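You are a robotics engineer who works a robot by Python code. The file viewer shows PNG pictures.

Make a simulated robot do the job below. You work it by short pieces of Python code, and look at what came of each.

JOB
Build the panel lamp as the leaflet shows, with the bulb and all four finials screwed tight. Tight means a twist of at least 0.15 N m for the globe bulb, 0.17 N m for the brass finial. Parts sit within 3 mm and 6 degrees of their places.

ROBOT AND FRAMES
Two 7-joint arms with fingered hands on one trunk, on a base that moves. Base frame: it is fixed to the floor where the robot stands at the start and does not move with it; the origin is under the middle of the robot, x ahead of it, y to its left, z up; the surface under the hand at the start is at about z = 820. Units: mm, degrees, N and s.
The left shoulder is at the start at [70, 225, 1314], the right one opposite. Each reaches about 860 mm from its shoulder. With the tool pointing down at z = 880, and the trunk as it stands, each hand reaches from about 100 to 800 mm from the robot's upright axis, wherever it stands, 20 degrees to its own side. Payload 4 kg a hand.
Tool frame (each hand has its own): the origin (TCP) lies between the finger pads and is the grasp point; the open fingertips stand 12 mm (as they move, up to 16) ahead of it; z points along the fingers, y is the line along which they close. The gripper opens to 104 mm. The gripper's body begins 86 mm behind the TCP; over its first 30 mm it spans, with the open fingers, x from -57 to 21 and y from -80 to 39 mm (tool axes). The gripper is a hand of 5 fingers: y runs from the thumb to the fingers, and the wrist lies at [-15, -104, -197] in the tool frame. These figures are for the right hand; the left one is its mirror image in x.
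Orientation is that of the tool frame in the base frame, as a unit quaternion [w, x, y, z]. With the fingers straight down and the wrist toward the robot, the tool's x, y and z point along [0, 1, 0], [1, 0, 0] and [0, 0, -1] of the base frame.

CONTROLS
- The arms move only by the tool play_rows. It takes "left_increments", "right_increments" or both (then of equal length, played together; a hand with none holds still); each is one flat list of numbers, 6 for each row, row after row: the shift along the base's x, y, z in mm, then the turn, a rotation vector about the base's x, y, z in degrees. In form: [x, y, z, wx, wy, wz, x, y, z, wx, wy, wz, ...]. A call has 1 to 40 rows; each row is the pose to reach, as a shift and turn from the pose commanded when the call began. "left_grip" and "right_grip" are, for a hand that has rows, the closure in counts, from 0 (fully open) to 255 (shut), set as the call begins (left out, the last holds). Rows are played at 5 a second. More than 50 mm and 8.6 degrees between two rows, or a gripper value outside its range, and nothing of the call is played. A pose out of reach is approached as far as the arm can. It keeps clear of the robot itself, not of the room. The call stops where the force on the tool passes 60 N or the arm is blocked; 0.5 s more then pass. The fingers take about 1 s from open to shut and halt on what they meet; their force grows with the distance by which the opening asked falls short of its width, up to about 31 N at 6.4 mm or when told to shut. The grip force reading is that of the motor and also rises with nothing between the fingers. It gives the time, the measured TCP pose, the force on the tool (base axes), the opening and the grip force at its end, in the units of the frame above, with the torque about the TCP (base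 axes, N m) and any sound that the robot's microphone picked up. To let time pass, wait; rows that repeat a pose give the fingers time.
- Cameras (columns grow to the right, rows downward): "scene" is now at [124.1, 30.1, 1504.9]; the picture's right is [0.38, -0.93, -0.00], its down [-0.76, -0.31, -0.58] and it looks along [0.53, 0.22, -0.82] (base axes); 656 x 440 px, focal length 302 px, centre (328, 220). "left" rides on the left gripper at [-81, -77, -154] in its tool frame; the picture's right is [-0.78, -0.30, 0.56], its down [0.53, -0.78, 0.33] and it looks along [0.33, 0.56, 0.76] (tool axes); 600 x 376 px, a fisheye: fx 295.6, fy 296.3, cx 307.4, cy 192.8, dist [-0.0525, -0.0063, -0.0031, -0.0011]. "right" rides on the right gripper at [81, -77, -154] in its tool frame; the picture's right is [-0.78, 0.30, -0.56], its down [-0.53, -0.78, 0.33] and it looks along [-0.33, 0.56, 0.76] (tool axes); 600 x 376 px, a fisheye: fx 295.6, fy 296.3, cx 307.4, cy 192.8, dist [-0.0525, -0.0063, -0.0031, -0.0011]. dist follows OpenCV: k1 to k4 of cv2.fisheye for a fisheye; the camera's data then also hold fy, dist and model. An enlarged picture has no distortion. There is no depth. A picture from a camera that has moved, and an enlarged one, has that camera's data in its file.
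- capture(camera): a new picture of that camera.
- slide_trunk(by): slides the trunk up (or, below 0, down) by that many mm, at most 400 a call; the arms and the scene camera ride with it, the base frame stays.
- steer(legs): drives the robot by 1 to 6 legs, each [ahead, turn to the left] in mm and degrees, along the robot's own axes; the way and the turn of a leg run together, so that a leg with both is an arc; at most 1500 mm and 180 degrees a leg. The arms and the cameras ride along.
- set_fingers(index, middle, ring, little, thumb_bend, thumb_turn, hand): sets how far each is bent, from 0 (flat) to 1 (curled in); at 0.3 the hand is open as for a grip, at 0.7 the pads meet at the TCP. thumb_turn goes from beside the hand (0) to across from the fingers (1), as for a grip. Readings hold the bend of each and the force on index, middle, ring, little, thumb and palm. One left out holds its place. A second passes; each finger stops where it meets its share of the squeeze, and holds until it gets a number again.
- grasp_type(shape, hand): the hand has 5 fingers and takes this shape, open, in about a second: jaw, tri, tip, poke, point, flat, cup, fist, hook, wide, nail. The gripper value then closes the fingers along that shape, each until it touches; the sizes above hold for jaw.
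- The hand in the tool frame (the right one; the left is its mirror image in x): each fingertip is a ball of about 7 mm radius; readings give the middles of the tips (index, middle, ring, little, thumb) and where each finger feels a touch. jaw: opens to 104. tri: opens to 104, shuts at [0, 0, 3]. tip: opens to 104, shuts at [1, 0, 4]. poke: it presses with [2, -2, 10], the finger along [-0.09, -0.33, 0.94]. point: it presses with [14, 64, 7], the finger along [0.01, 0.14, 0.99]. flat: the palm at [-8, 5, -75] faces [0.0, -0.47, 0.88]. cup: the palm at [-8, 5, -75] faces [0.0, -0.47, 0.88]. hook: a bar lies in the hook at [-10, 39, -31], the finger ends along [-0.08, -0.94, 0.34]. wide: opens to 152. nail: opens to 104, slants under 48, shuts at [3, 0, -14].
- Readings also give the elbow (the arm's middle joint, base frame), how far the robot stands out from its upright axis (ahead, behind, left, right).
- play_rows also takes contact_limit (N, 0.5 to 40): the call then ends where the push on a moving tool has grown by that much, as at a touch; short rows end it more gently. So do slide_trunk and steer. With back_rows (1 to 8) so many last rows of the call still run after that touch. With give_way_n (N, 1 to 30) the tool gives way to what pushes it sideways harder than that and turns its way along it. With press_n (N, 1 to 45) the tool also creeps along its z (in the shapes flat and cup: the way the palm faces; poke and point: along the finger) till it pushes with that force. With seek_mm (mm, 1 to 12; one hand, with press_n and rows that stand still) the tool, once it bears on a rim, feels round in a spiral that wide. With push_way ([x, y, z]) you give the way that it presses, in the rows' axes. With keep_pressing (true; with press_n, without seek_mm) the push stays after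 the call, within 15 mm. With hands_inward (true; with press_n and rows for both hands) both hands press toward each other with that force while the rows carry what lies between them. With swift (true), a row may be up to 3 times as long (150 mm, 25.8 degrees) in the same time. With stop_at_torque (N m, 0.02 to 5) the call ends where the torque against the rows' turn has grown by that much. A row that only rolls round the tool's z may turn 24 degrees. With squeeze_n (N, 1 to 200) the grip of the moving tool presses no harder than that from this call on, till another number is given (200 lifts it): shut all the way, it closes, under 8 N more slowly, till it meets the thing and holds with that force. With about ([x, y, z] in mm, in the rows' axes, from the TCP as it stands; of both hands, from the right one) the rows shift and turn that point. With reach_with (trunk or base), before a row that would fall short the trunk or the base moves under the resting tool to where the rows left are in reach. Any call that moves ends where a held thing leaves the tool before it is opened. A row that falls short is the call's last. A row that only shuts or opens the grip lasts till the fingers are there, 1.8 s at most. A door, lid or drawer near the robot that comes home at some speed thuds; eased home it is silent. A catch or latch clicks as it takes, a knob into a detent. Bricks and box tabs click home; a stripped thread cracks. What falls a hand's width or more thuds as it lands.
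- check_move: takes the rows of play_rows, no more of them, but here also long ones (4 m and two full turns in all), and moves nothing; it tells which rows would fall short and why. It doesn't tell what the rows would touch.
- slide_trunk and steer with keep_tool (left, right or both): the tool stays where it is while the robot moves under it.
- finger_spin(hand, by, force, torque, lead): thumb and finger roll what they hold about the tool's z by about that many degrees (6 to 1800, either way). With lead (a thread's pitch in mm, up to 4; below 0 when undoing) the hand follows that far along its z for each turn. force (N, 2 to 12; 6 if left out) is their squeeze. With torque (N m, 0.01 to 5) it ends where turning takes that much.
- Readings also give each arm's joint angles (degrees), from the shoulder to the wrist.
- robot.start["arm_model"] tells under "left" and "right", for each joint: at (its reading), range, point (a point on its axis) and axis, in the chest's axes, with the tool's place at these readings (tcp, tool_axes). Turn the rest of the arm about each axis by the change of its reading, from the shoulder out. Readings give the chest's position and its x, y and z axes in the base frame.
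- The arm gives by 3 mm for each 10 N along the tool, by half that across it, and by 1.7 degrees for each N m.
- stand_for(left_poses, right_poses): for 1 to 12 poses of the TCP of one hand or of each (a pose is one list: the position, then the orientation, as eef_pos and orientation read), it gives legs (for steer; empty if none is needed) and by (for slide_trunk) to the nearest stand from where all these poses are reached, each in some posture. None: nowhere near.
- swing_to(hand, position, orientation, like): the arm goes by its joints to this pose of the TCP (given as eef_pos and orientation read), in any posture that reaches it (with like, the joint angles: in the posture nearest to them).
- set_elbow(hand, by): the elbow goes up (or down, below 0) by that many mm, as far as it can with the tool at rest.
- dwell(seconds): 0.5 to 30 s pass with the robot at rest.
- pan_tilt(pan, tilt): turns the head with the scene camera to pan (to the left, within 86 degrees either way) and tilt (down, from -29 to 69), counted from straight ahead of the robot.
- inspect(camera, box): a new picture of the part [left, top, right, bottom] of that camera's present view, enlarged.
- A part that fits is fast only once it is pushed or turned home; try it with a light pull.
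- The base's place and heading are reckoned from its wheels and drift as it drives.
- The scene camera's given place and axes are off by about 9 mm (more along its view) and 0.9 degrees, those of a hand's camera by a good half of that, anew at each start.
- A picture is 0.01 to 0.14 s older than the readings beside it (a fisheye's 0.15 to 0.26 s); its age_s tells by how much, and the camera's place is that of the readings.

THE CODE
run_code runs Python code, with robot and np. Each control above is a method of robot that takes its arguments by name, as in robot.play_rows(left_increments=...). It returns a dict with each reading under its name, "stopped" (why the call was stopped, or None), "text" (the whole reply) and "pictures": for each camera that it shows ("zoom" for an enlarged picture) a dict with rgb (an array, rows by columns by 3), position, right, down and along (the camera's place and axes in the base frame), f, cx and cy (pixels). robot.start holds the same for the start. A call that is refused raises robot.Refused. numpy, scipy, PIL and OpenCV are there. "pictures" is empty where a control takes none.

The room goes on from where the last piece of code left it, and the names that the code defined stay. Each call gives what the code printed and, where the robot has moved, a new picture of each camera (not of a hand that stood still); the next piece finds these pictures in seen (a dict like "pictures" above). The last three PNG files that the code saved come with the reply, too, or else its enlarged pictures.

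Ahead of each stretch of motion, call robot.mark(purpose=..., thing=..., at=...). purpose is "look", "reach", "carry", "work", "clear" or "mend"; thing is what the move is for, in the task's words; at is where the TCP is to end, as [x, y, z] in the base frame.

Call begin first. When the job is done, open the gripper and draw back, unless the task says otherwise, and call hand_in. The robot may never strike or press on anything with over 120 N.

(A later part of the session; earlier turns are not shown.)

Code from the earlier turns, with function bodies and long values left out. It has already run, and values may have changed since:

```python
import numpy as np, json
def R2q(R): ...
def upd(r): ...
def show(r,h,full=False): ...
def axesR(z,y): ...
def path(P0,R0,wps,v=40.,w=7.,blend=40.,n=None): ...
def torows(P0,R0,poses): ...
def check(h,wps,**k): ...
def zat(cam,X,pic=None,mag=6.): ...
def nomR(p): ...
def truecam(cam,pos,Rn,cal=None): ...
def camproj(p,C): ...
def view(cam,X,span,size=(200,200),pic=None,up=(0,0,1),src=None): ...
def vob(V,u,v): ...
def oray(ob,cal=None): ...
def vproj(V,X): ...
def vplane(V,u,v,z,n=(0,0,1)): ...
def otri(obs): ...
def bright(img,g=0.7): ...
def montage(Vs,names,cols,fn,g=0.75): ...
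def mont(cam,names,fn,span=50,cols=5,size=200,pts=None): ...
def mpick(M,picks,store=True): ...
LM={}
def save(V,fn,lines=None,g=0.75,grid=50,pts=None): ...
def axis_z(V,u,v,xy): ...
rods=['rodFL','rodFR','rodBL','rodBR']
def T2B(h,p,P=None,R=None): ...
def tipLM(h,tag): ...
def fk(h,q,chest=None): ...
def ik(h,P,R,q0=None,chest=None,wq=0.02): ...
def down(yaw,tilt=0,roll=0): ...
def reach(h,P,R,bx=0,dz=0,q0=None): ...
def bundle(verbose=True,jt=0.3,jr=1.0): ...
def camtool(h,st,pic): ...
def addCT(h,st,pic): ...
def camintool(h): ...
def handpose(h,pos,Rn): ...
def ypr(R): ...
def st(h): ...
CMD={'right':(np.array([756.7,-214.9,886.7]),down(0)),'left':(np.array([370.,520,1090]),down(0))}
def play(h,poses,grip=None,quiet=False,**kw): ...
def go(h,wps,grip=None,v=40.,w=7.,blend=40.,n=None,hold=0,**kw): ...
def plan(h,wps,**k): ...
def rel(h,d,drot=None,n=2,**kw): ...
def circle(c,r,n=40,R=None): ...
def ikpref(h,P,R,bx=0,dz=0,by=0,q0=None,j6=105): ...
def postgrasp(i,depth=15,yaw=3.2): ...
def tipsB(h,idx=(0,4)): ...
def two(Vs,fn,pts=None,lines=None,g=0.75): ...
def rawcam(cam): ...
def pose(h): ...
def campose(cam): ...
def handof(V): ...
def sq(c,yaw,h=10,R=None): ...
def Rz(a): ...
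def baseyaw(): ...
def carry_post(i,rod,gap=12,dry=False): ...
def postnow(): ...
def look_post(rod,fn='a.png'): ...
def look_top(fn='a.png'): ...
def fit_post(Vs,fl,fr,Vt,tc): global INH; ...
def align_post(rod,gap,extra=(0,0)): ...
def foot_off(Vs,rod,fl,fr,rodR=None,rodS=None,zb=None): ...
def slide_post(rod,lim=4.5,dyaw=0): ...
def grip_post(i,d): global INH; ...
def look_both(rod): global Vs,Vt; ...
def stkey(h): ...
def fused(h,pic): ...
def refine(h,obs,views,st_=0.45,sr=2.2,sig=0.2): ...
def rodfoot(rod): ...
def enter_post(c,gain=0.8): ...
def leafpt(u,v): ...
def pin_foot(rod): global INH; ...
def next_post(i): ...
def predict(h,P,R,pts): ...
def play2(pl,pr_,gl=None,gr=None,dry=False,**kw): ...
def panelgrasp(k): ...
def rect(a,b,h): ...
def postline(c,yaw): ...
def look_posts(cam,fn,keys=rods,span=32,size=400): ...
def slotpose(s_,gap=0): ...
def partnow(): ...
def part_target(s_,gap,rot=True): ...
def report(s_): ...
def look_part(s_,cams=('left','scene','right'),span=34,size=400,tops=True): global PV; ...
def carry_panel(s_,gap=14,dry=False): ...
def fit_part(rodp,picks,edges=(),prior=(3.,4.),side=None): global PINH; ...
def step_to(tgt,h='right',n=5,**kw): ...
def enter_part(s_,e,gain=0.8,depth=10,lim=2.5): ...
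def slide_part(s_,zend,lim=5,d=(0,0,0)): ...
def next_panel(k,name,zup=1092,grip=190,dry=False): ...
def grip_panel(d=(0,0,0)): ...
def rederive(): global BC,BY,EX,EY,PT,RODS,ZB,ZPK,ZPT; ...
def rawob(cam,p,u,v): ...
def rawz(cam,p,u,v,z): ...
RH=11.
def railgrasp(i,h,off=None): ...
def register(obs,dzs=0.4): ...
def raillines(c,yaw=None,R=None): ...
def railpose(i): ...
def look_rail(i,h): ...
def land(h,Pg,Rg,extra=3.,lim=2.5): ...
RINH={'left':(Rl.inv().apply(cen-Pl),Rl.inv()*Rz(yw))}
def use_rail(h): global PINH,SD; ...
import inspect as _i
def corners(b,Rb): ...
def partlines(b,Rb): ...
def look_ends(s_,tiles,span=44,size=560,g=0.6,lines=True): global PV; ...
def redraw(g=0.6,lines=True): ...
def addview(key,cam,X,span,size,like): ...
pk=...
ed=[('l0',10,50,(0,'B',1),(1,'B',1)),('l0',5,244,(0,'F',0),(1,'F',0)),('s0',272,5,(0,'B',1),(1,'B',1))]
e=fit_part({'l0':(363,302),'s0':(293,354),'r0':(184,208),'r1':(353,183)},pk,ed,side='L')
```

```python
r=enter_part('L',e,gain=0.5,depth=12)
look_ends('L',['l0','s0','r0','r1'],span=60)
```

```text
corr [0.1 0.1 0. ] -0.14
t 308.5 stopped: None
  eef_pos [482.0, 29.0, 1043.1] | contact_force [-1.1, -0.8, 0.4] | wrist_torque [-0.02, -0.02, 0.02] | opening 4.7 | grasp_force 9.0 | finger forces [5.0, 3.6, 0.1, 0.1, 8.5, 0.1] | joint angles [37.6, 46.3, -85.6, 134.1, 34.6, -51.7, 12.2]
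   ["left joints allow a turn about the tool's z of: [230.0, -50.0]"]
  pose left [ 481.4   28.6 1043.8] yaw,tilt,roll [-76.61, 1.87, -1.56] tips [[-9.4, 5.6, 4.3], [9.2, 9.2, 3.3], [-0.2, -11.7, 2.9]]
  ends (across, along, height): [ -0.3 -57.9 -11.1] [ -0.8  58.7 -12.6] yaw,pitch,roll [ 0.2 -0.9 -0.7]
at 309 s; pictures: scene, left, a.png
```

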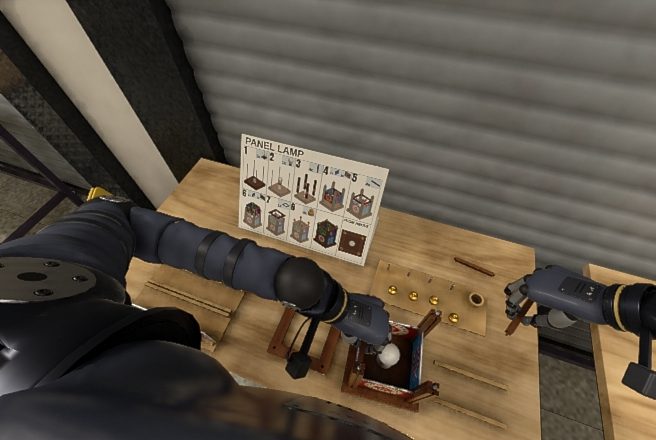

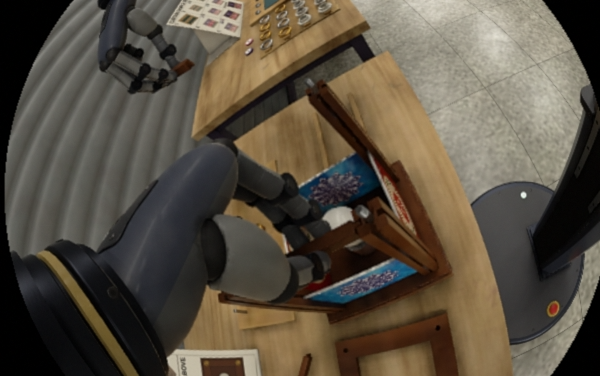

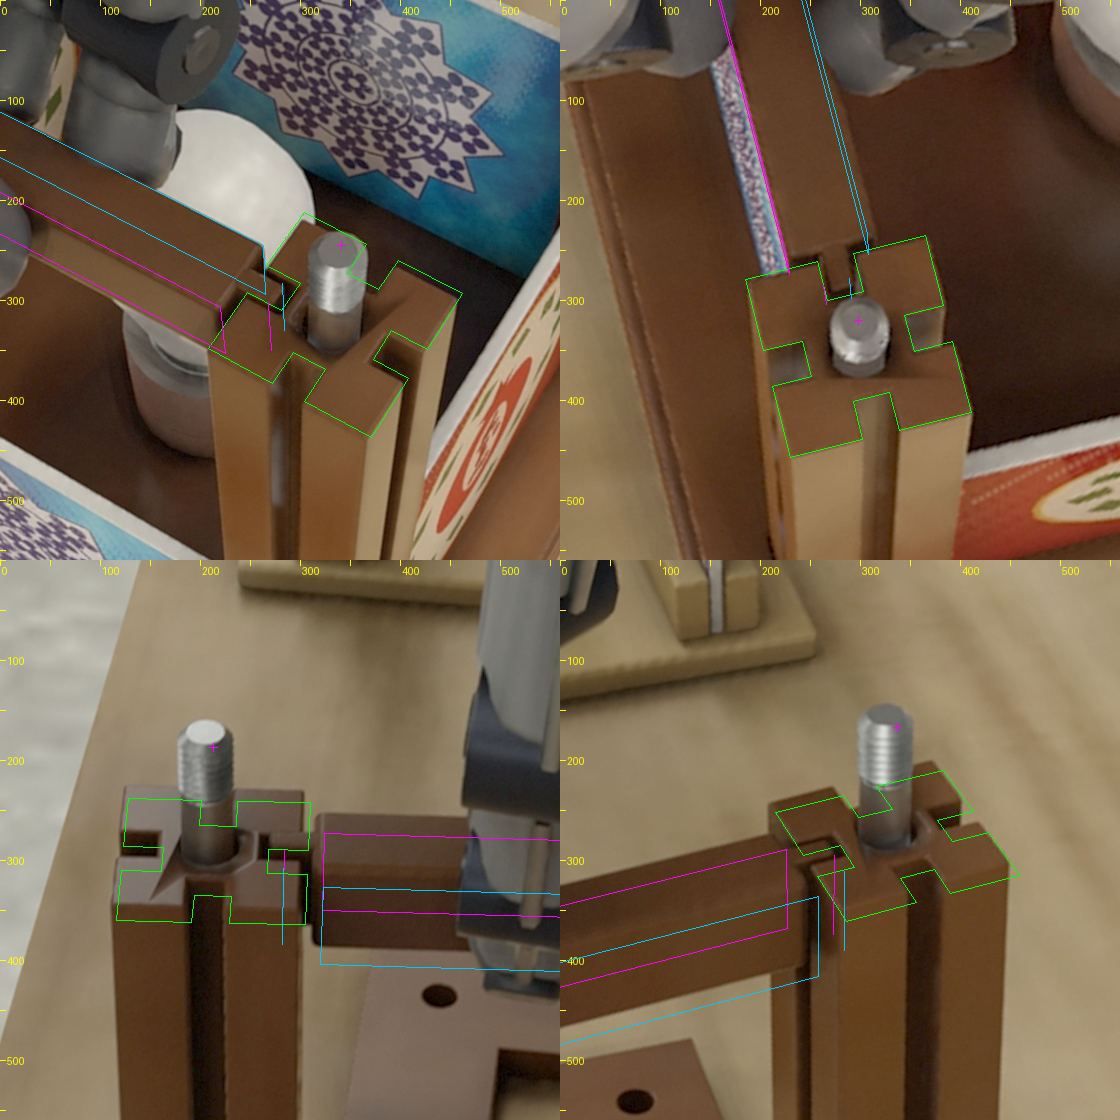

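```python
r=slide_part('L',941.2,lim=4)
```

```text
t 313.4 stopped: stopped in row 10 (left hand): the force on the tool changed by as much as was asked; the commanded pose now lies on the row's line, as far along as the tool got
  eef_pos [481.7, 29.1, 953.9] | contact_force [0.2, 0.2, 1.5] | wrist_torque [0.01, 0.0, 0.0] | opening 4.7 | grasp_force 9.0 | finger forces [5.2, 3.8, 0.0, 0.1, 9.2, 0.0] | joint angles [30.6, 43.5, -88.6, 119.6, 29.1, -39.9, 7.4]
   ["left joints allow a turn about the tool's z of: [240.0, -140.0]", "stopped in row 10 (left hand): the force on the tool changed by as much as was asked; the commanded pose now lies on the row's line, as far along as the tool got"]
  pose left [481.4  28.8 954.1] yaw,tilt,roll [-76.6, 1.95, -1.57] tips [[-9.4, 5.6, 4.3], [9.2, 9.2, 3.3], [-0.2, -11.7, 2.9]]
bottom z 942.8 wanted 941.2
  ends (across, along, height): [  -0.5  -57.9 -100.7] [  -0.9   58.7 -102.2] yaw,pitch,roll [ 0.2 -1.  -0.7]
at 313 s; pictures: scene, left, a.png
```

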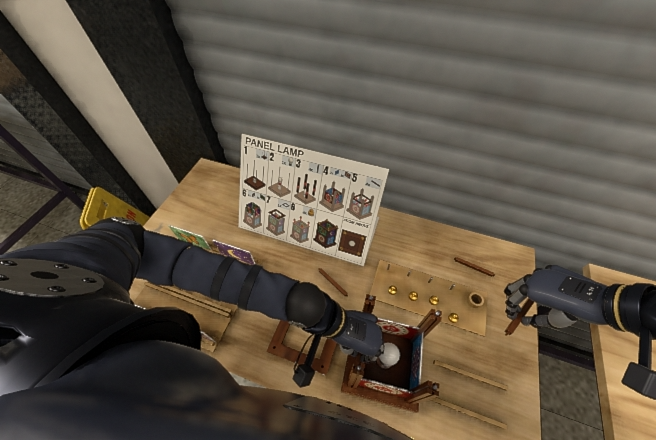

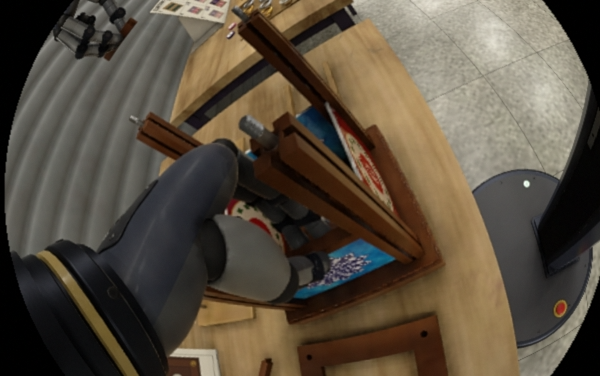

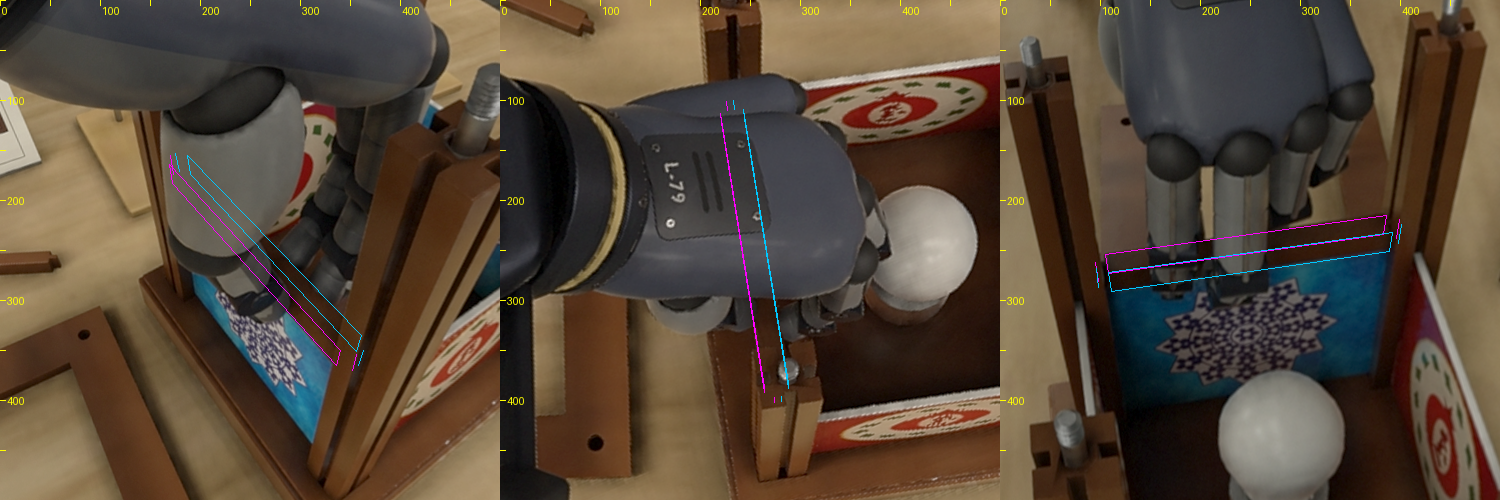

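```python
print(railpose(0),railpose(3),railgrasp(0,'left')[0],RINH)
c,yaw=railpose(0);V=view('scene',c,160,(700,600));c3,yaw3=railpose(3);V3=view('scene',c3,160,(700,600))
two([V,V3],'a.png',lines=[raillines(c,yaw),raillines(c3,yaw3)])
```

```text
(array([659.4, 163.9, 831.5]), np.float64(-22.286290902882673)) (array([ 866.2, -201.3,  831.5]), np.float64(-5.004594346036385)) [653.3 149.1 832.3] {'left': (array([21.5,  1.6, 13.2]), Rotation.from_matrix(array([[-0.1,  1. ,  0. ],
                            [ 1. ,  0.1,  0. ],
                            [ 0. ,  0. , -1. ]]))), 'right': (array([-17.2,  -1. ,  12.9]), Rotation.from_matrix(array([[ 0.,  1., -0.],
                            [ 1., -0., -0.],
                            [-0., -0., -1.]])))}
at 313 s; pictures: a.png
```

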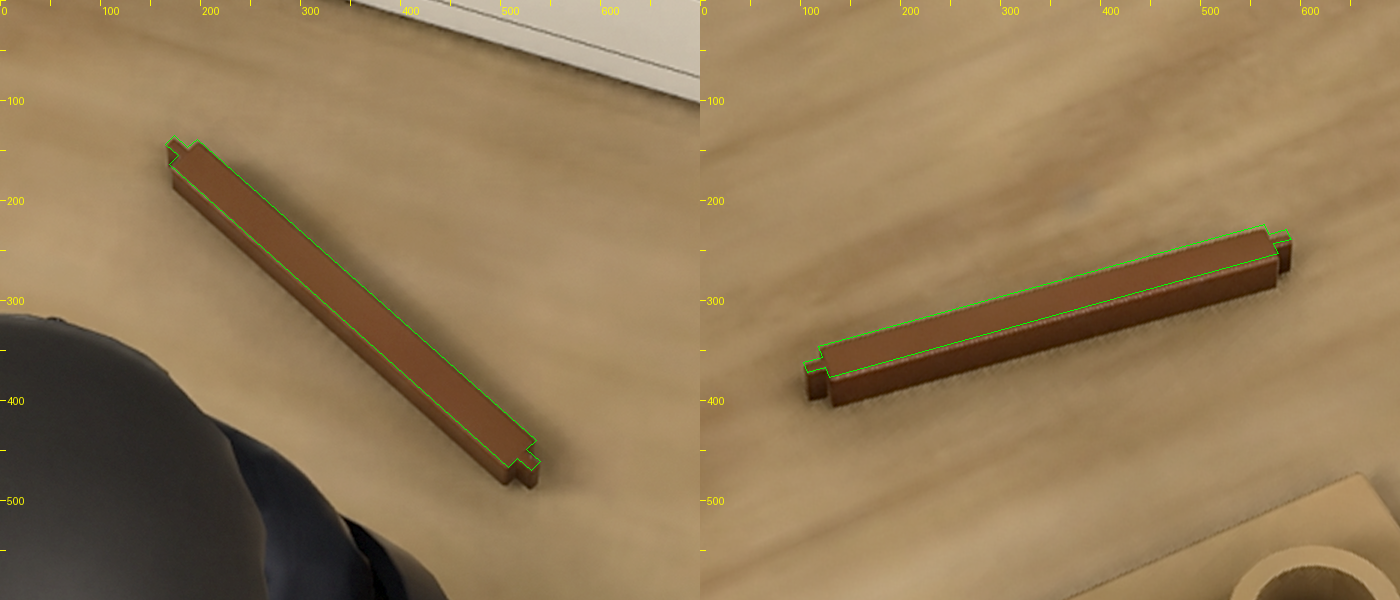

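```python
P,R=CMD['left'];Pg,Rg=railgrasp(0,'left',17);Pg[2]=833.0
y0=ypr(R)[0];y1=ypr(Rg)[0]
wp=[(np.r_[P[:2],1095],R),(np.array([545,125,1098.]),down(y0*0.6+y1*0.4)),(Pg+[-8,4,135],Rg),(Pg+[0,0,60],Rg),(Pg+[0,0,10],Rg)]
ps=[(P,R)]*2+path(P,R,wp,v=36,w=7.5,blend=16)
def camclear(h,ps):
    m=1e9
    for P,R in ps:
        C=P+R.apply([-81 if h=='left' else 81,-77,-154])
        for k in rods:
            d=C-LM[k];m=min(m,np.hypot(np.hypot(d[0],d[1]),max(0,d[2])))
    return round(m,1)
c=robot.check_move(left_increments=torows(P,R,ps))['text'];print(len(ps),c.split('\n')[0],camclear('left',ps))
for p,r_ in ps: print(p.round(0),round(ypr(r_)[0]),end=' | ')
if 'every row is in reach' in c and camclear('left',ps)>50:
    robot.mark(purpose='reach',thing='rail',at=Pg.tolist())
    r=play('left',ps,grip=190);Vs=look_rail(0,'left');print(pose('left')[0]-Pg)
```

```text
19 every row is in reach 60.6
[481.  29. 954.] -77 | [481.  29. 954.] -77 | [481.  29. 966.] -77 | [481.  29. 998.] -77 | [ 481.   29. 1033.] -77 | [ 481.   29. 1069.] -77 | [ 487.   37. 1094.] -75 | [ 506.   66. 1096.] -68 | [ 525.   95. 1097.] -62 | [ 545.  122. 1094.] -55 | [ 566.  131. 1070.] -48 | [ 588.  137. 1043.] -41 | [ 609.  142. 1015.] -34 | [630. 148. 987.] -27 | [646. 151. 957.] -22 | [650. 150. 922.] -22 | [653. 148. 887.] -22 | [653. 148. 855.] -22 | [653. 148. 843.] -22 | t 318.7 stopped: None
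  eef_pos [650.9, 149.3, 841.7] | contact_force [-0.1, -1.4, -0.2] | wrist_torque [0.0, -0.01, 0.04] | opening 24.9 | grasp_force 0.1 | finger forces [0.0, 0.0, 0.1, 0.1, 0.1, 0.0] | joint angles [19.6, 38.1, -69.1, 88.9, 3.2, -35.8, 52.9]
   ["left joints allow a turn about the tool's z of: [50.0, -130.0]"]
  pose left [651.7 148.8 841.3] yaw,tilt,roll [-22.29, -0.12, 0.03] tips [[-8.7, 19.8, 4.2], [9.1, 19.9, 4.1], [-0.4, -22.0, 3.0]]
[-1.2  0.7  8.3]
at 319 s; pictures: scene, left, a.png
```

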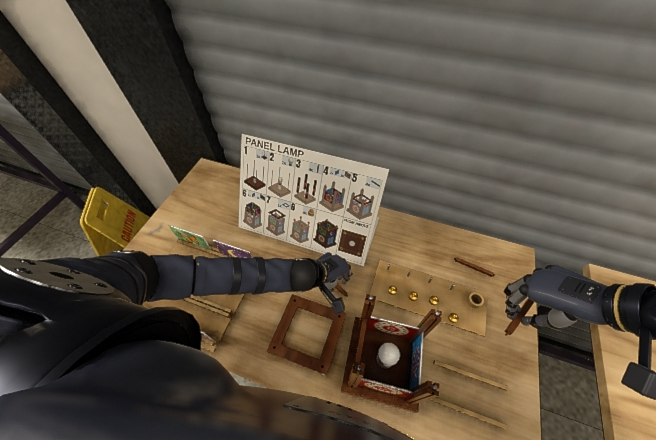

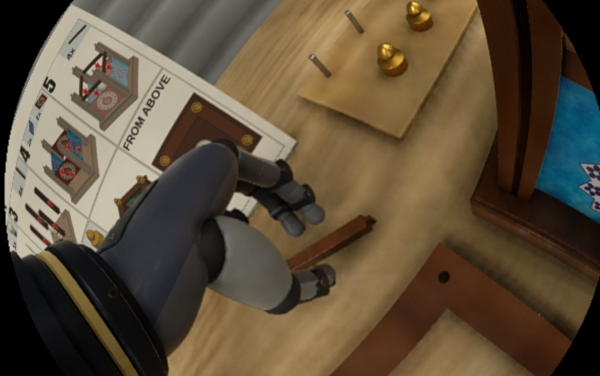

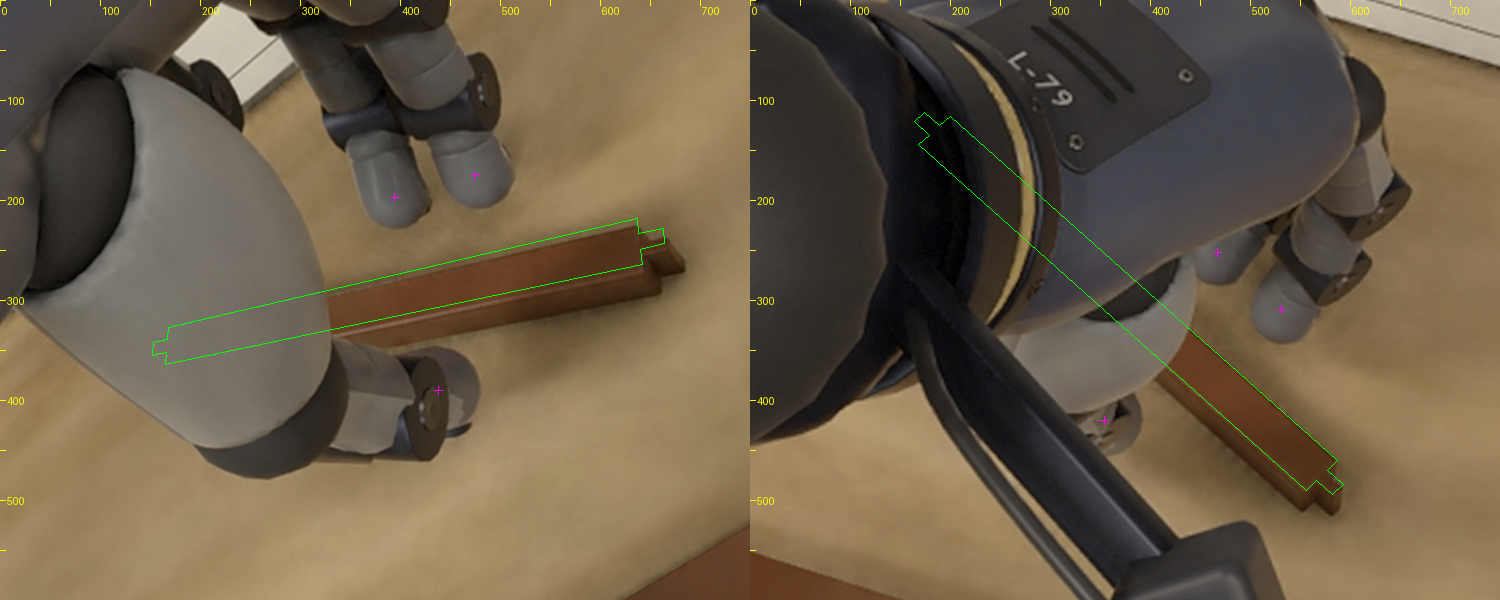

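```python
P,R=CMD['left'];d=R.apply([0,1.5,0])+[0,0,-8.2]
r=rel('left',d,n=3)
if not r['stopped']:
    r=rel('left',[0,0,0],n=2,hold=1,grip=255,squeeze_n=9)
Vs=look_rail(0,'left')
```

```text
t 319.6 stopped: None
  eef_pos [654.9, 146.5, 836.0] | contact_force [-0.1, -0.1, -0.6] | wrist_torque [0.02, 0.03, 0.0] | opening 24.9 | grasp_force 0.1 | finger forces [0.1, 0.0, 0.1, 0.1, 0.0, 0.0] | joint angles [20.4, 37.3, -70.2, 86.9, 2.5, -34.8, 53.9]
   ["left joints allow a turn about the tool's z of: [320.0, -120.0]"]
  pose left [655.  147.1 835.2] yaw,tilt,roll [-22.32, -0.01, 0.1] tips [[-8.7, 19.8, 4.2], [9.1, 19.9, 4.1], [-0.4, -22.0, 3.0]]
t 321.6 stopped: None
  eef_pos [654.8, 146.5, 836.2] | contact_force [0.3, 0.6, 1.1] | wrist_torque [-0.01, -0.01, 0.01] | opening 7.4 | grasp_force 9.0 | finger forces [4.8, 3.4, 0.0, 0.0, 8.2, 0.1] | joint angles [20.4, 37.3, -70.2, 87.0, 2.5, -34.8, 54.0]
   ["left joints allow a turn about the tool's z of: [320.0, -120.0]"]
  pose left [654.9 147.2 835.5] yaw,tilt,roll [-22.32, -0.01, 0.09] tips [[-8.5, 9.1, 3.8], [9.5, 9.7, 4.4], [-1.1, -11.5, 2.2]]
at 322 s; pictures: scene, left, a.png
```

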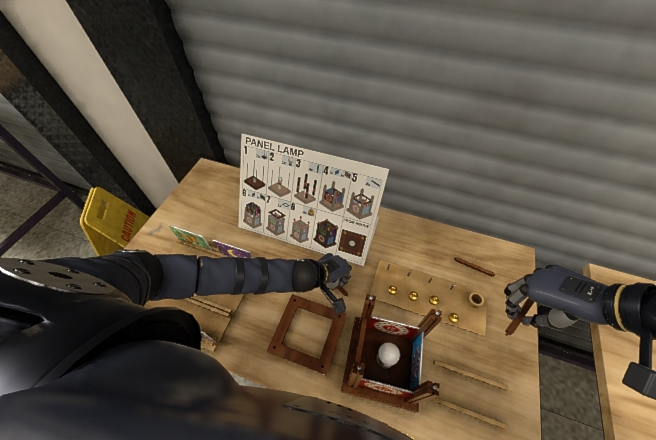

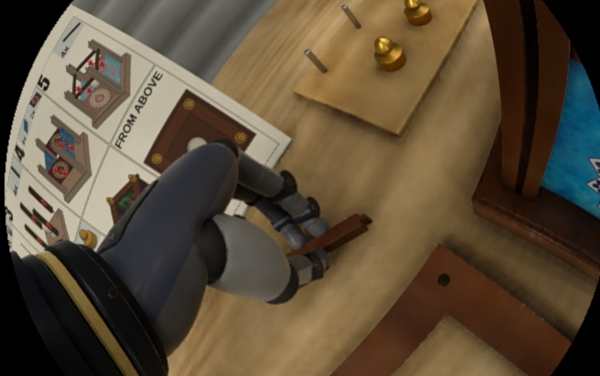

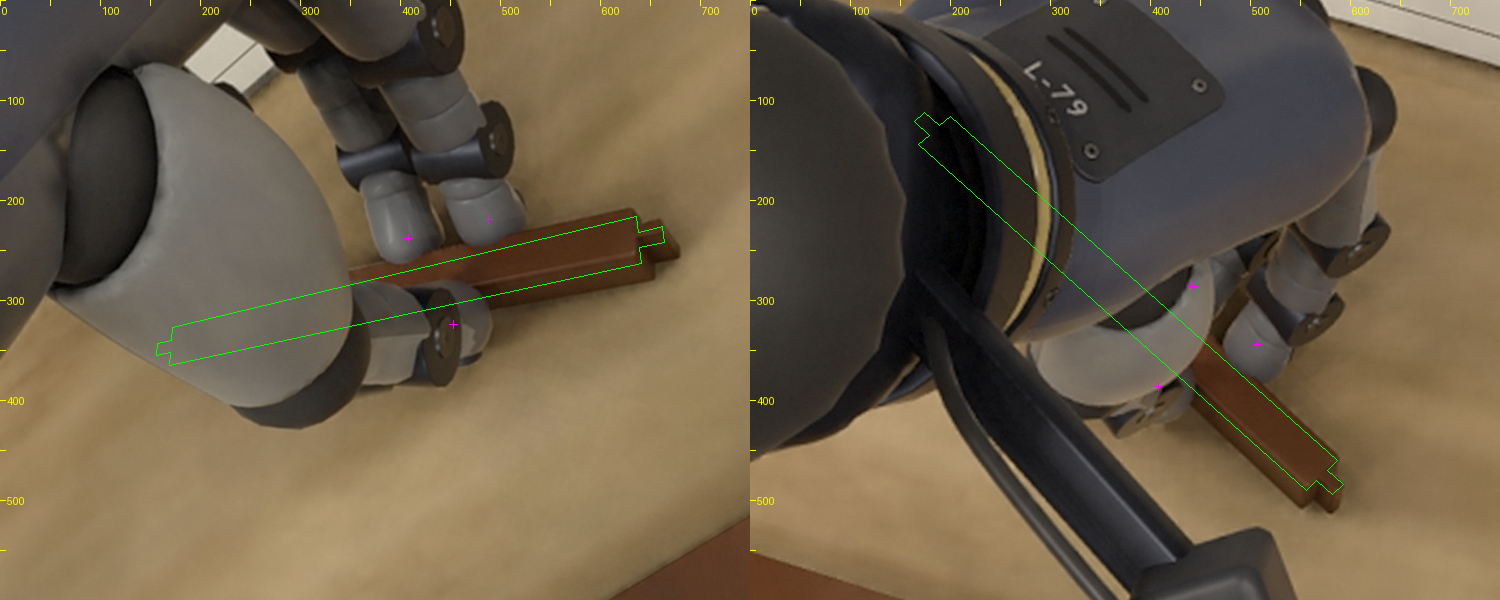

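```python
print([k for k in r.keys()])
for k in r:
    if 'touch' in k or 'tip' in k: print(k,r[k])
```

```text
['stopped', 'text', 't', 'left_eef_pos', 'left_orientation', 'left_contact_force', 'left_mean force', 'left_wrist_torque', 'left_opening', 'left_grasp_force', 'left_shape', 'left_bend', 'left_finger forces', 'left_fingertips', 'left_touch', 'left_joint angles', 'left_elbow', 'right_eef_pos', 'right_orientation', 'right_contact_force', 'right_mean force', 'right_wrist_torque', 'right_opening', 'right_grasp_force', 'right_shape', 'right_bend', 'right_finger forces', 'right_fingertips', 'right_touch', 'right_joint angles', 'right_elbow', "left joints allow a turn about the tool's z of", 'trunk travel left (down, up)', 'robot x, y, heading', 'stands out', 'chest position', 'chest axes', 'head pan, tilt', 'pictures']
left_fingertips [[-8.5, 9.1, 3.8], [9.5, 9.7, 4.4], [26.0, -7.3, -63.1], [35.9, -6.3, -69.9], [-1.1, -11.5, 2.2]]
left_touch [[-9.4, 4.5, 3.4], [9.3, 4.7, 3.1], None, None, [0.0, -4.9, 2.5]]
right_fingertips [[8.5, 8.2, 3.5], [-7.2, 8.6, 4.5], [-24.8, -4.9, -66.0], [-37.6, -4.8, -70.4], [0.1, -12.2, 2.1]]
right_touch [[8.2, 4.6, 4.4], [-7.9, 3.6, 5.0], None, None, [-0.2, -5.5, 2.6]]
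at 322 s; pictures: none, as the robot has not moved
```

```python
c0,yaw0=railpose(0);P,R=pose('left');b0=c0-[0,0,RH]+[0.6,0,0]
RINH['left']=(R.inv().apply(b0-P)*[1,0,1]+[0,-0.2,0],R.inv()*Rz(yaw0));RINH['left'][0][2]=13.3;print(RINH['left'][0])
use_rail('right')
Pt,Rt=part_target('R',20);print(Pt,ypr(Rt))
Pl,Rl=CMD['left'];Pr,Rr=CMD['right']
pl=path(Pl,Rl,[(Pl+[0,0,50],Rl),(Pl+[-5,3,130],Rl),(np.array([600,150,1120.]),down(-65))],v=36,w=7,blend=20)
pr_=path(Pr,Rr,[(Pt+[3,-5,22],Rt),(Pt,Rt)],n=len(pl),blend=15)
print(camclear('left',pl))
r=play2(pl,pr_,dry=True)
```

```text
[17.4 -0.2 13.3]
[ 507.6  -96.  1076.8] [98.13, 0.24, -0.23]
59.7
in reach
at 322 s; pictures: scene
```

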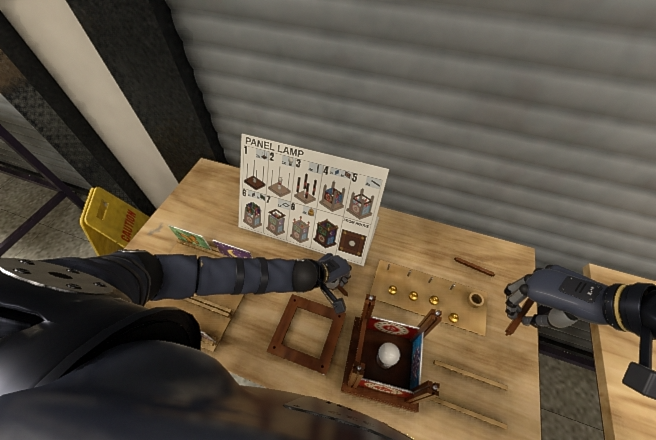

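```python
robot.mark(purpose='carry',thing='rail',at=Pt.tolist())
r=play2(pl,pr_)
look_ends('R',['r1','s1','l1','l0','s0'],span=44)
```

```text
in reach
t 324.5 stopped: None
  eef_pos [599.8, 150.8, 1120.0] | contact_force [-0.5, -0.3, -0.1] | wrist_torque [-0.03, 0.0, -0.01] | opening 6.6 | grasp_force 9.3 | finger forces [4.5, 3.2, 0.1, 0.0, 7.6, 0.0] | joint angles [53.0, 66.3, -75.7, 130.7, 66.9, -47.3, -1.6]
   ["left joints allow a turn about the tool's z of: [200.0, -90.0]", "right joints allow a turn about the tool's z of: [40.0, -240.0]"]
  pose left [ 599.9  150.5 1120.5] yaw,tilt,roll [-64.86, 0.17, 0.19] tips [[-8.2, 8.9, 3.9], [9.5, 10.1, 2.7], [1.2, -11.2, 3.3]]
t 324.5 stopped: None
  eef_pos [508.7, -97.4, 1077.6] | contact_force [-0.1, 0.0, 0.4] | wrist_torque [0.0, 0.02, -0.01] | opening 4.3 | grasp_force 9.2 | finger forces [4.6, 3.9, 0.0, 0.0, 8.4, 0.0] | joint angles [55.9, 57.3, -90.5, 131.9, 73.4, -47.4, -28.5]
   ["left joints allow a turn about the tool's z of: [200.0, -90.0]", "right joints allow a turn about the tool's z of: [40.0, -240.0]"]
  pose right [ 508.   -97.2 1077.5] yaw,tilt,roll [98.33, -0.07, -0.02] tips [[9.1, 8.7, 4.0], [-9.6, 8.9, 3.6], [0.9, -12.1, 3.5]]
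  ends (across, along, height): [ -0.9 -59.7  20.2] [-0.8 56.9 20.4] yaw,pitch,roll [-0.   0.   0.1]
at 324 s; pictures: scene, right, left, a.png
```

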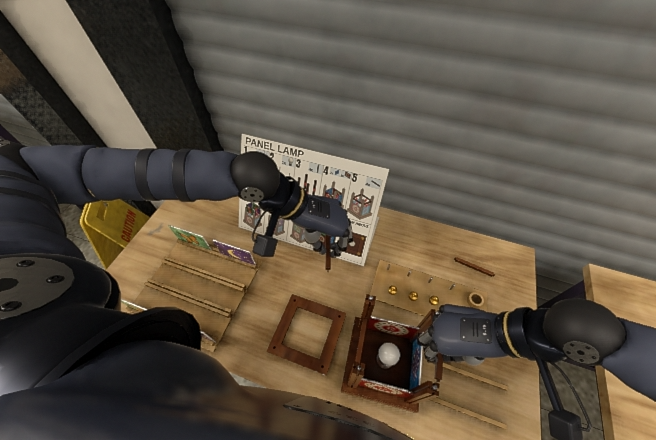

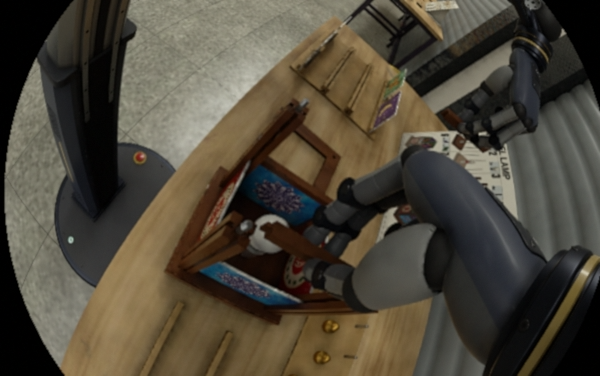

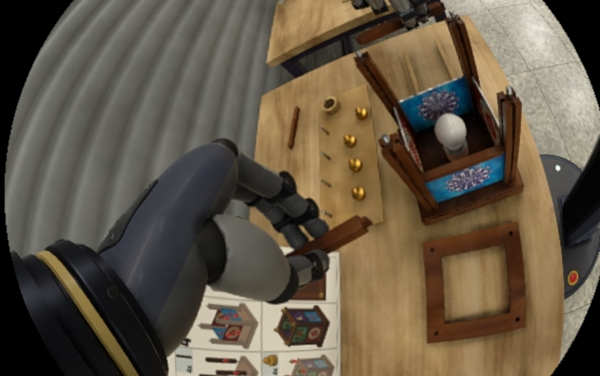

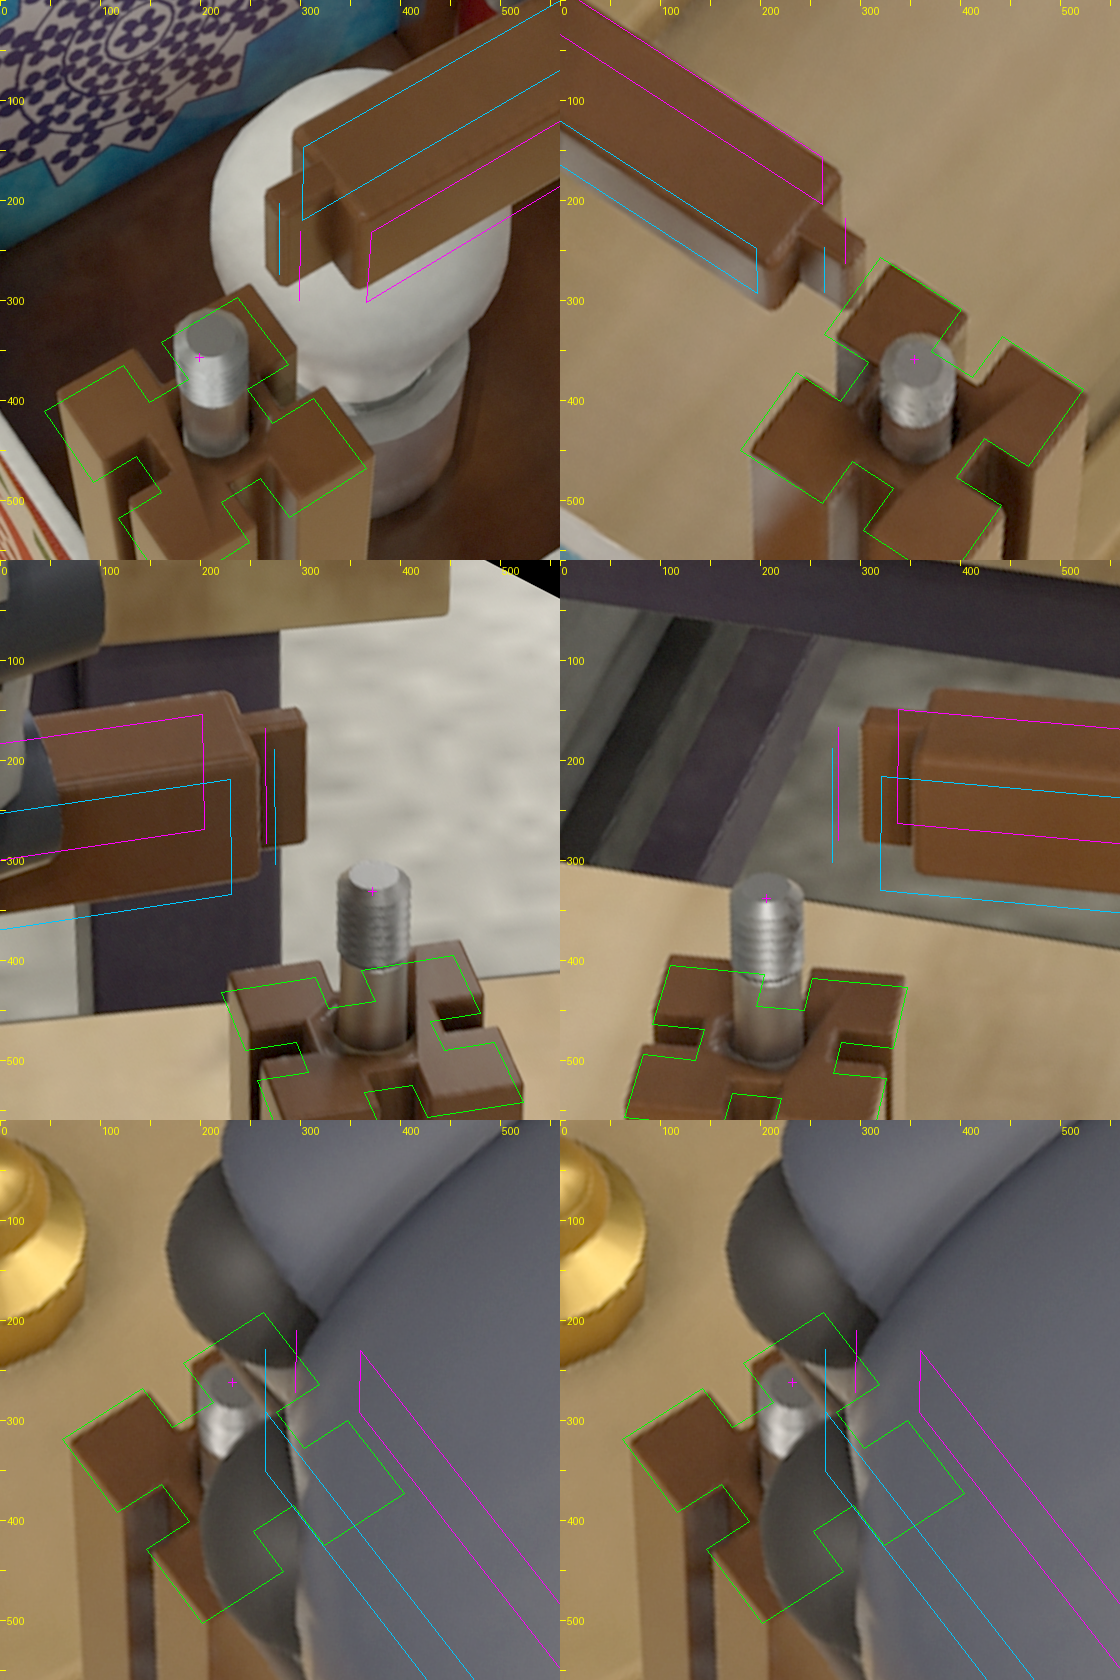

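```python
pk=[('r1',293,130,(1,'B',1)),('r1',361,214,(1,'F',1)),('r1',357,291,(1,'F',0)),('r1',265,190,(1,'b',1)),
 ('s1',281,171,(1,'F',1)),('s1',212,262,(1,'B',1)),('s1',212,310,(1,'B',0)),
 ('l1',230,130,(1,'F',1)),('l1',257,199,(1,'B',1)),('l1',259,316,(1,'B',0)),('l1',307,282,(1,'b',0)),
 ('l0',372,128,(0,'F',1)),('l0',353,197,(0,'B',1)),('l0',354,313,(0,'B',0)),('l0',302,282,(0,'b',0))]
ed=[('r1',520,5,(0,'B',1),(1,'B',1)),('r1',555,180,(0,'F',0),(1,'F',0)),('s1',20,2,(0,'F',1),(1,'F',1)),('s1',5,135,(0,'B',1),(1,'B',1))]
e=fit_part({'r1':(211,338),'s1':(358,361),'l1':(374,315),'l0':(207,328)},pk,ed,side='R')
del PV['s0'];redraw()
```

```text
refine left [ 0.2 -0.2 -0.7  1.9 -2.5 -0.9] cost 2.0
refine right [-1.4 -0.9 -0.7 -0.1 -0.1  0.3] cost 3.4
scene shift [0.3 0.1 0. ]
moved [-0.6  0.   0.9 -1.2  0.1 -1. ] res [0.31, 0.43, 0.28, 0.16, 0.33, 0.21, 0.27, 0.17, 0.06, 0.26, 0.31, 0.26, 0.17, 0.27, 0.12, 0.2, 0.31, 0.05, 0.58]
  ends (across, along, height): [ -2.6 -57.5  20.1] [-0.5 59.1 20.9] yaw,pitch,roll [-1.   1.2  0.4]
at 324 s; pictures: a.png
```

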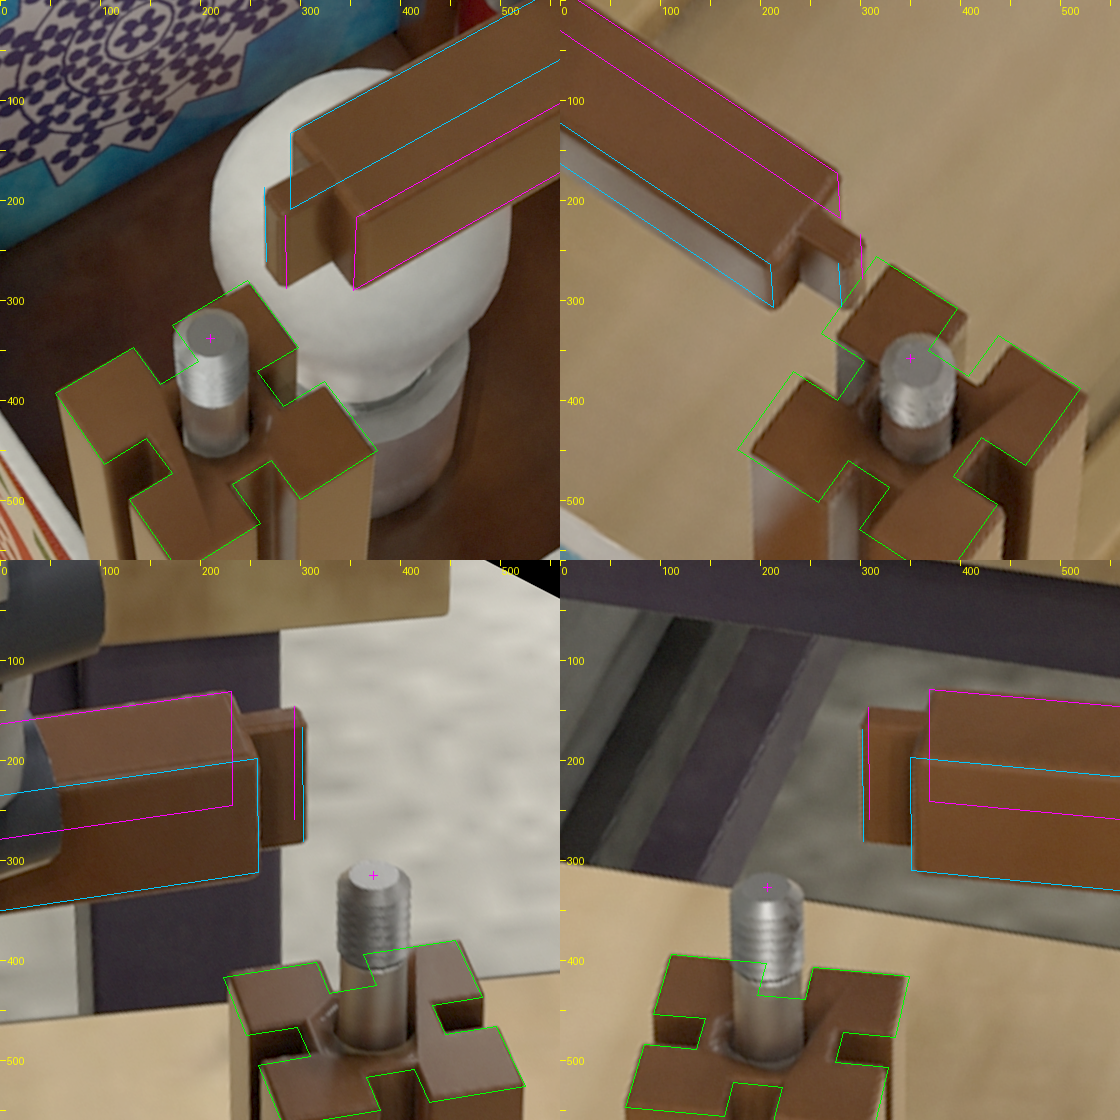

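```python
src=_i.getsource(fit_part).replace("V['pos']=V['pos']-dp","V['pos']=V['pos']+dp");FITSRC=src;exec(src)
e=fit_part({'s1':(358,361)},pk,ed,side='R');print(vproj(PV['s1'],LM['rodFR']))
r=step_to(part_target('R',4,'yaw'),'right')
look_ends('R',['r1','s1','l1','l0'],span=40)
```

```text
scene shift [0.5 0.3 0.1]
moved [ 0.1 -0.1 -0.1 -0.2  0.1 -0.2] res [0.16, 0.32, 0.25, 0.3, 0.42, 0.43, 0.62, 0.17, 0.07, 0.26, 0.4, 0.33, 0.27, 0.34, 0.06, 0.19, 0.31, 0.21, 0.73]
  ends (across, along, height): [ -2.9 -57.6  19.9] [-0.5 58.9 20.9] yaw,pitch,roll [-1.2  1.4  0.5]
[[358. 361.]]
t 325.7 stopped: None
  eef_pos [507.6, -97.3, 1060.7] | contact_force [0.0, 0.7, 0.0] | wrist_torque [0.01, -0.01, -0.01] | opening 4.3 | grasp_force 9.0 | finger forces [4.6, 3.9, 0.1, 0.0, 8.4, 0.0] | joint angles [54.6, 56.1, -91.4, 129.5, 73.0, -46.3, -31.0]
   ["right joints allow a turn about the tool's z of: [60.0, -230.0]"]
  pose right [ 507.1  -96.5 1060.2] yaw,tilt,roll [99.41, -0.12, -0.02] tips [[9.1, 8.7, 4.0], [-9.6, 8.9, 3.6], [0.9, -12.1, 3.5]]
  ends (across, along, height): [  0.  -58.5   3.4] [ 0.3 58.1  4.3] yaw,pitch,roll [-0.1  1.4  0.5]
at 326 s; pictures: scene, right, a.png
```

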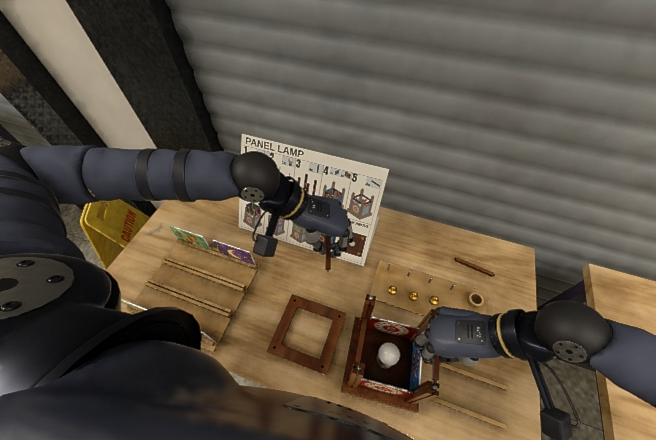

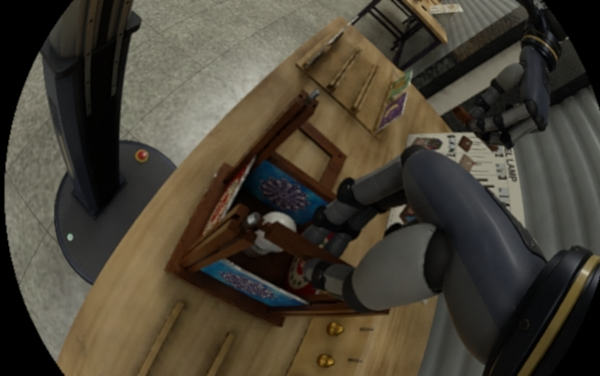

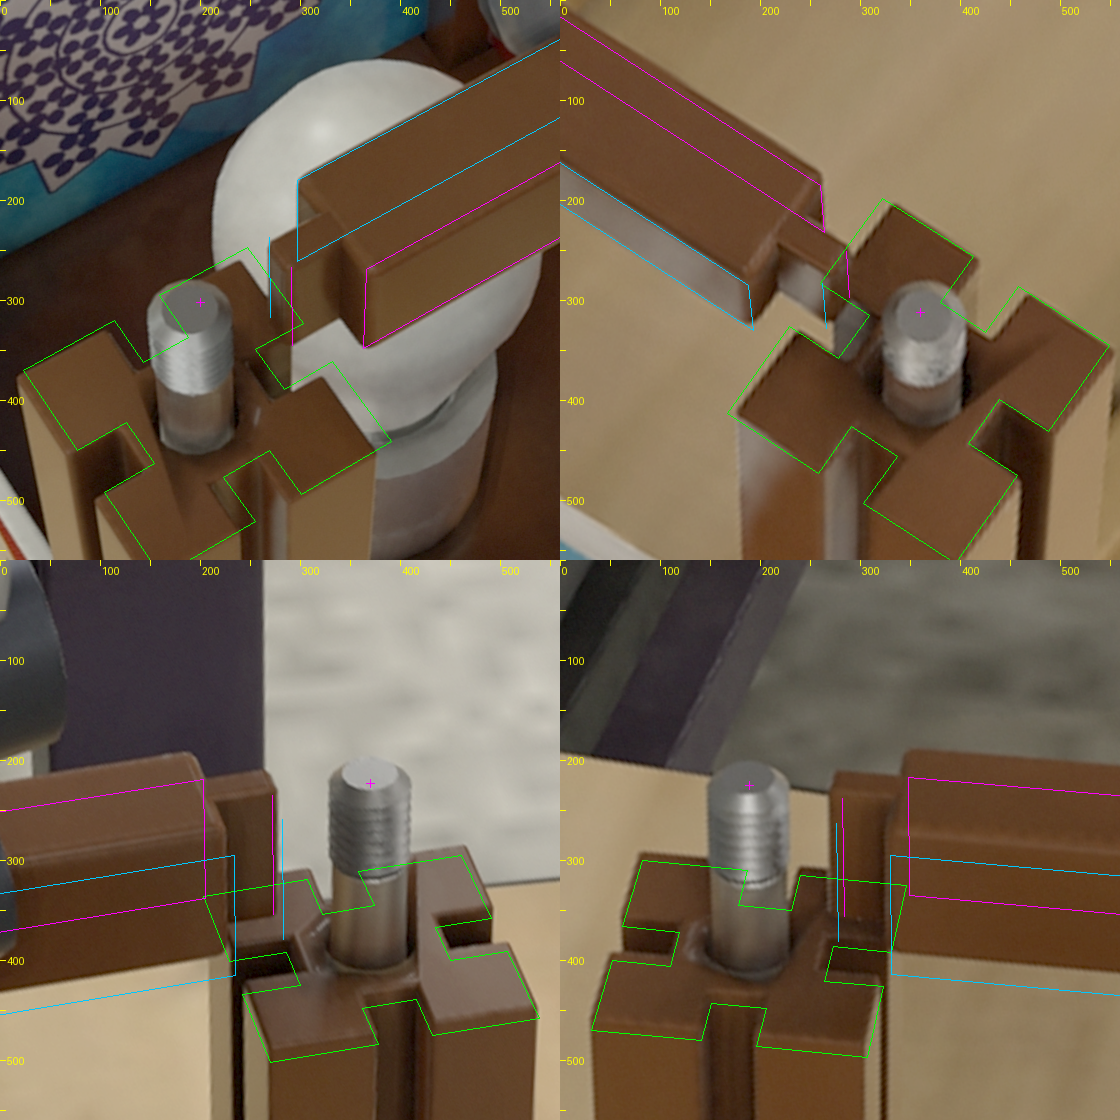

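```python
pk=[('r1',298,180,(1,'B',1)),('r1',367,269,(1,'F',1)),('r1',365,349,(1,'F',0)),('r1',269,243,(1,'b',1)),
 ('s1',263,176,(1,'F',1)),('s1',188,278,(1,'B',1)),('s1',190,328,(1,'B',0)),
 ('l1',196,191,(1,'F',1)),('l1',225,265,(1,'B',1)),('l1',227,392,(1,'B',0)),('l1',277,355,(1,'b',0)),
 ('l0',344,189,(0,'F',1)),('l0',325,264,(0,'B',1)),('l0',326,390,(0,'B',0)),('l0',271,356,(0,'b',0))]
ed=[('r1',555,38,(0,'B',1),(1,'B',1)),('r1',555,243,(0,'F',0),(1,'F',0)),('s1',5,13,(0,'F',1),(1,'F',1)),('s1',5,161,(0,'B',1),(1,'B',1))]
e=fit_part({'r1':(190,309),'s1':(364,312),'l1':(370,214),'l0':(188,218)},pk,ed,side='R')
def okends(e,tol=1.0): return all(abs(q[0])<tol for q in e) and abs(e[0][1]+e[1][1])/2<tol
print(okends(e))
```

```text
refine left [-0.  -0.1 -0.4  1.1 -0.8 -0.4] cost 0.5
refine right [ 0.8  0.1  0.2 -0.   0.1  0. ] cost 0.7
scene shift [ 0.1  0.2 -0. ]
moved [-0.4 -0.2  1.2  0.3 -0.3  0.2] res [0.24, 0.17, 0.22, 0.34, 0.23, 0.46, 0.8, 0.3, 0.44, 0.05, 0.15, 0.1, 0.27, 0.17, 0.07, 0.02, 0.36, 0.4, 0.55]
  ends (across, along, height): [  0.1 -58.9   5.1] [-0.1 57.7  5.4] yaw,pitch,roll [0.1 1.2 0.1]
True
at 326 s; pictures: none, as the robot has not moved
```

```python
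r=enter_part('R',e,gain=0.6,depth=12)
look_ends('R',['l1','l0'],span=60)
```

```text
corr [-0.3 -0.1  0. ] -0.07
t 327.7 stopped: None
  eef_pos [506.5, -96.0, 1042.2] | contact_force [-1.0, 0.6, -0.1] | wrist_torque [-0.04, 0.01, 0.02] | opening 6.4 | grasp_force 8.9 | finger forces [5.0, 3.5, 0.0, 0.1, 8.7, 0.0] | joint angles [53.7, 55.3, -93.6, 127.3, 71.5, -44.0, -32.0]
   ["right joints allow a turn about the tool's z of: [160.0, -230.0]"]
  pose right [ 507.2  -95.7 1042.7] yaw,tilt,roll [99.41, -0.11, -0.01] tips [[9.1, 8.7, 4.0], [-9.6, 8.9, 3.6], [0.2, -11.7, 2.8]]
  ends (across, along, height): [  0.9 -58.2 -12.6] [  0.7  58.4 -12.4] yaw,pitch,roll [0.1 1.1 0.1]
at 328 s; pictures: scene, right, a.png
```

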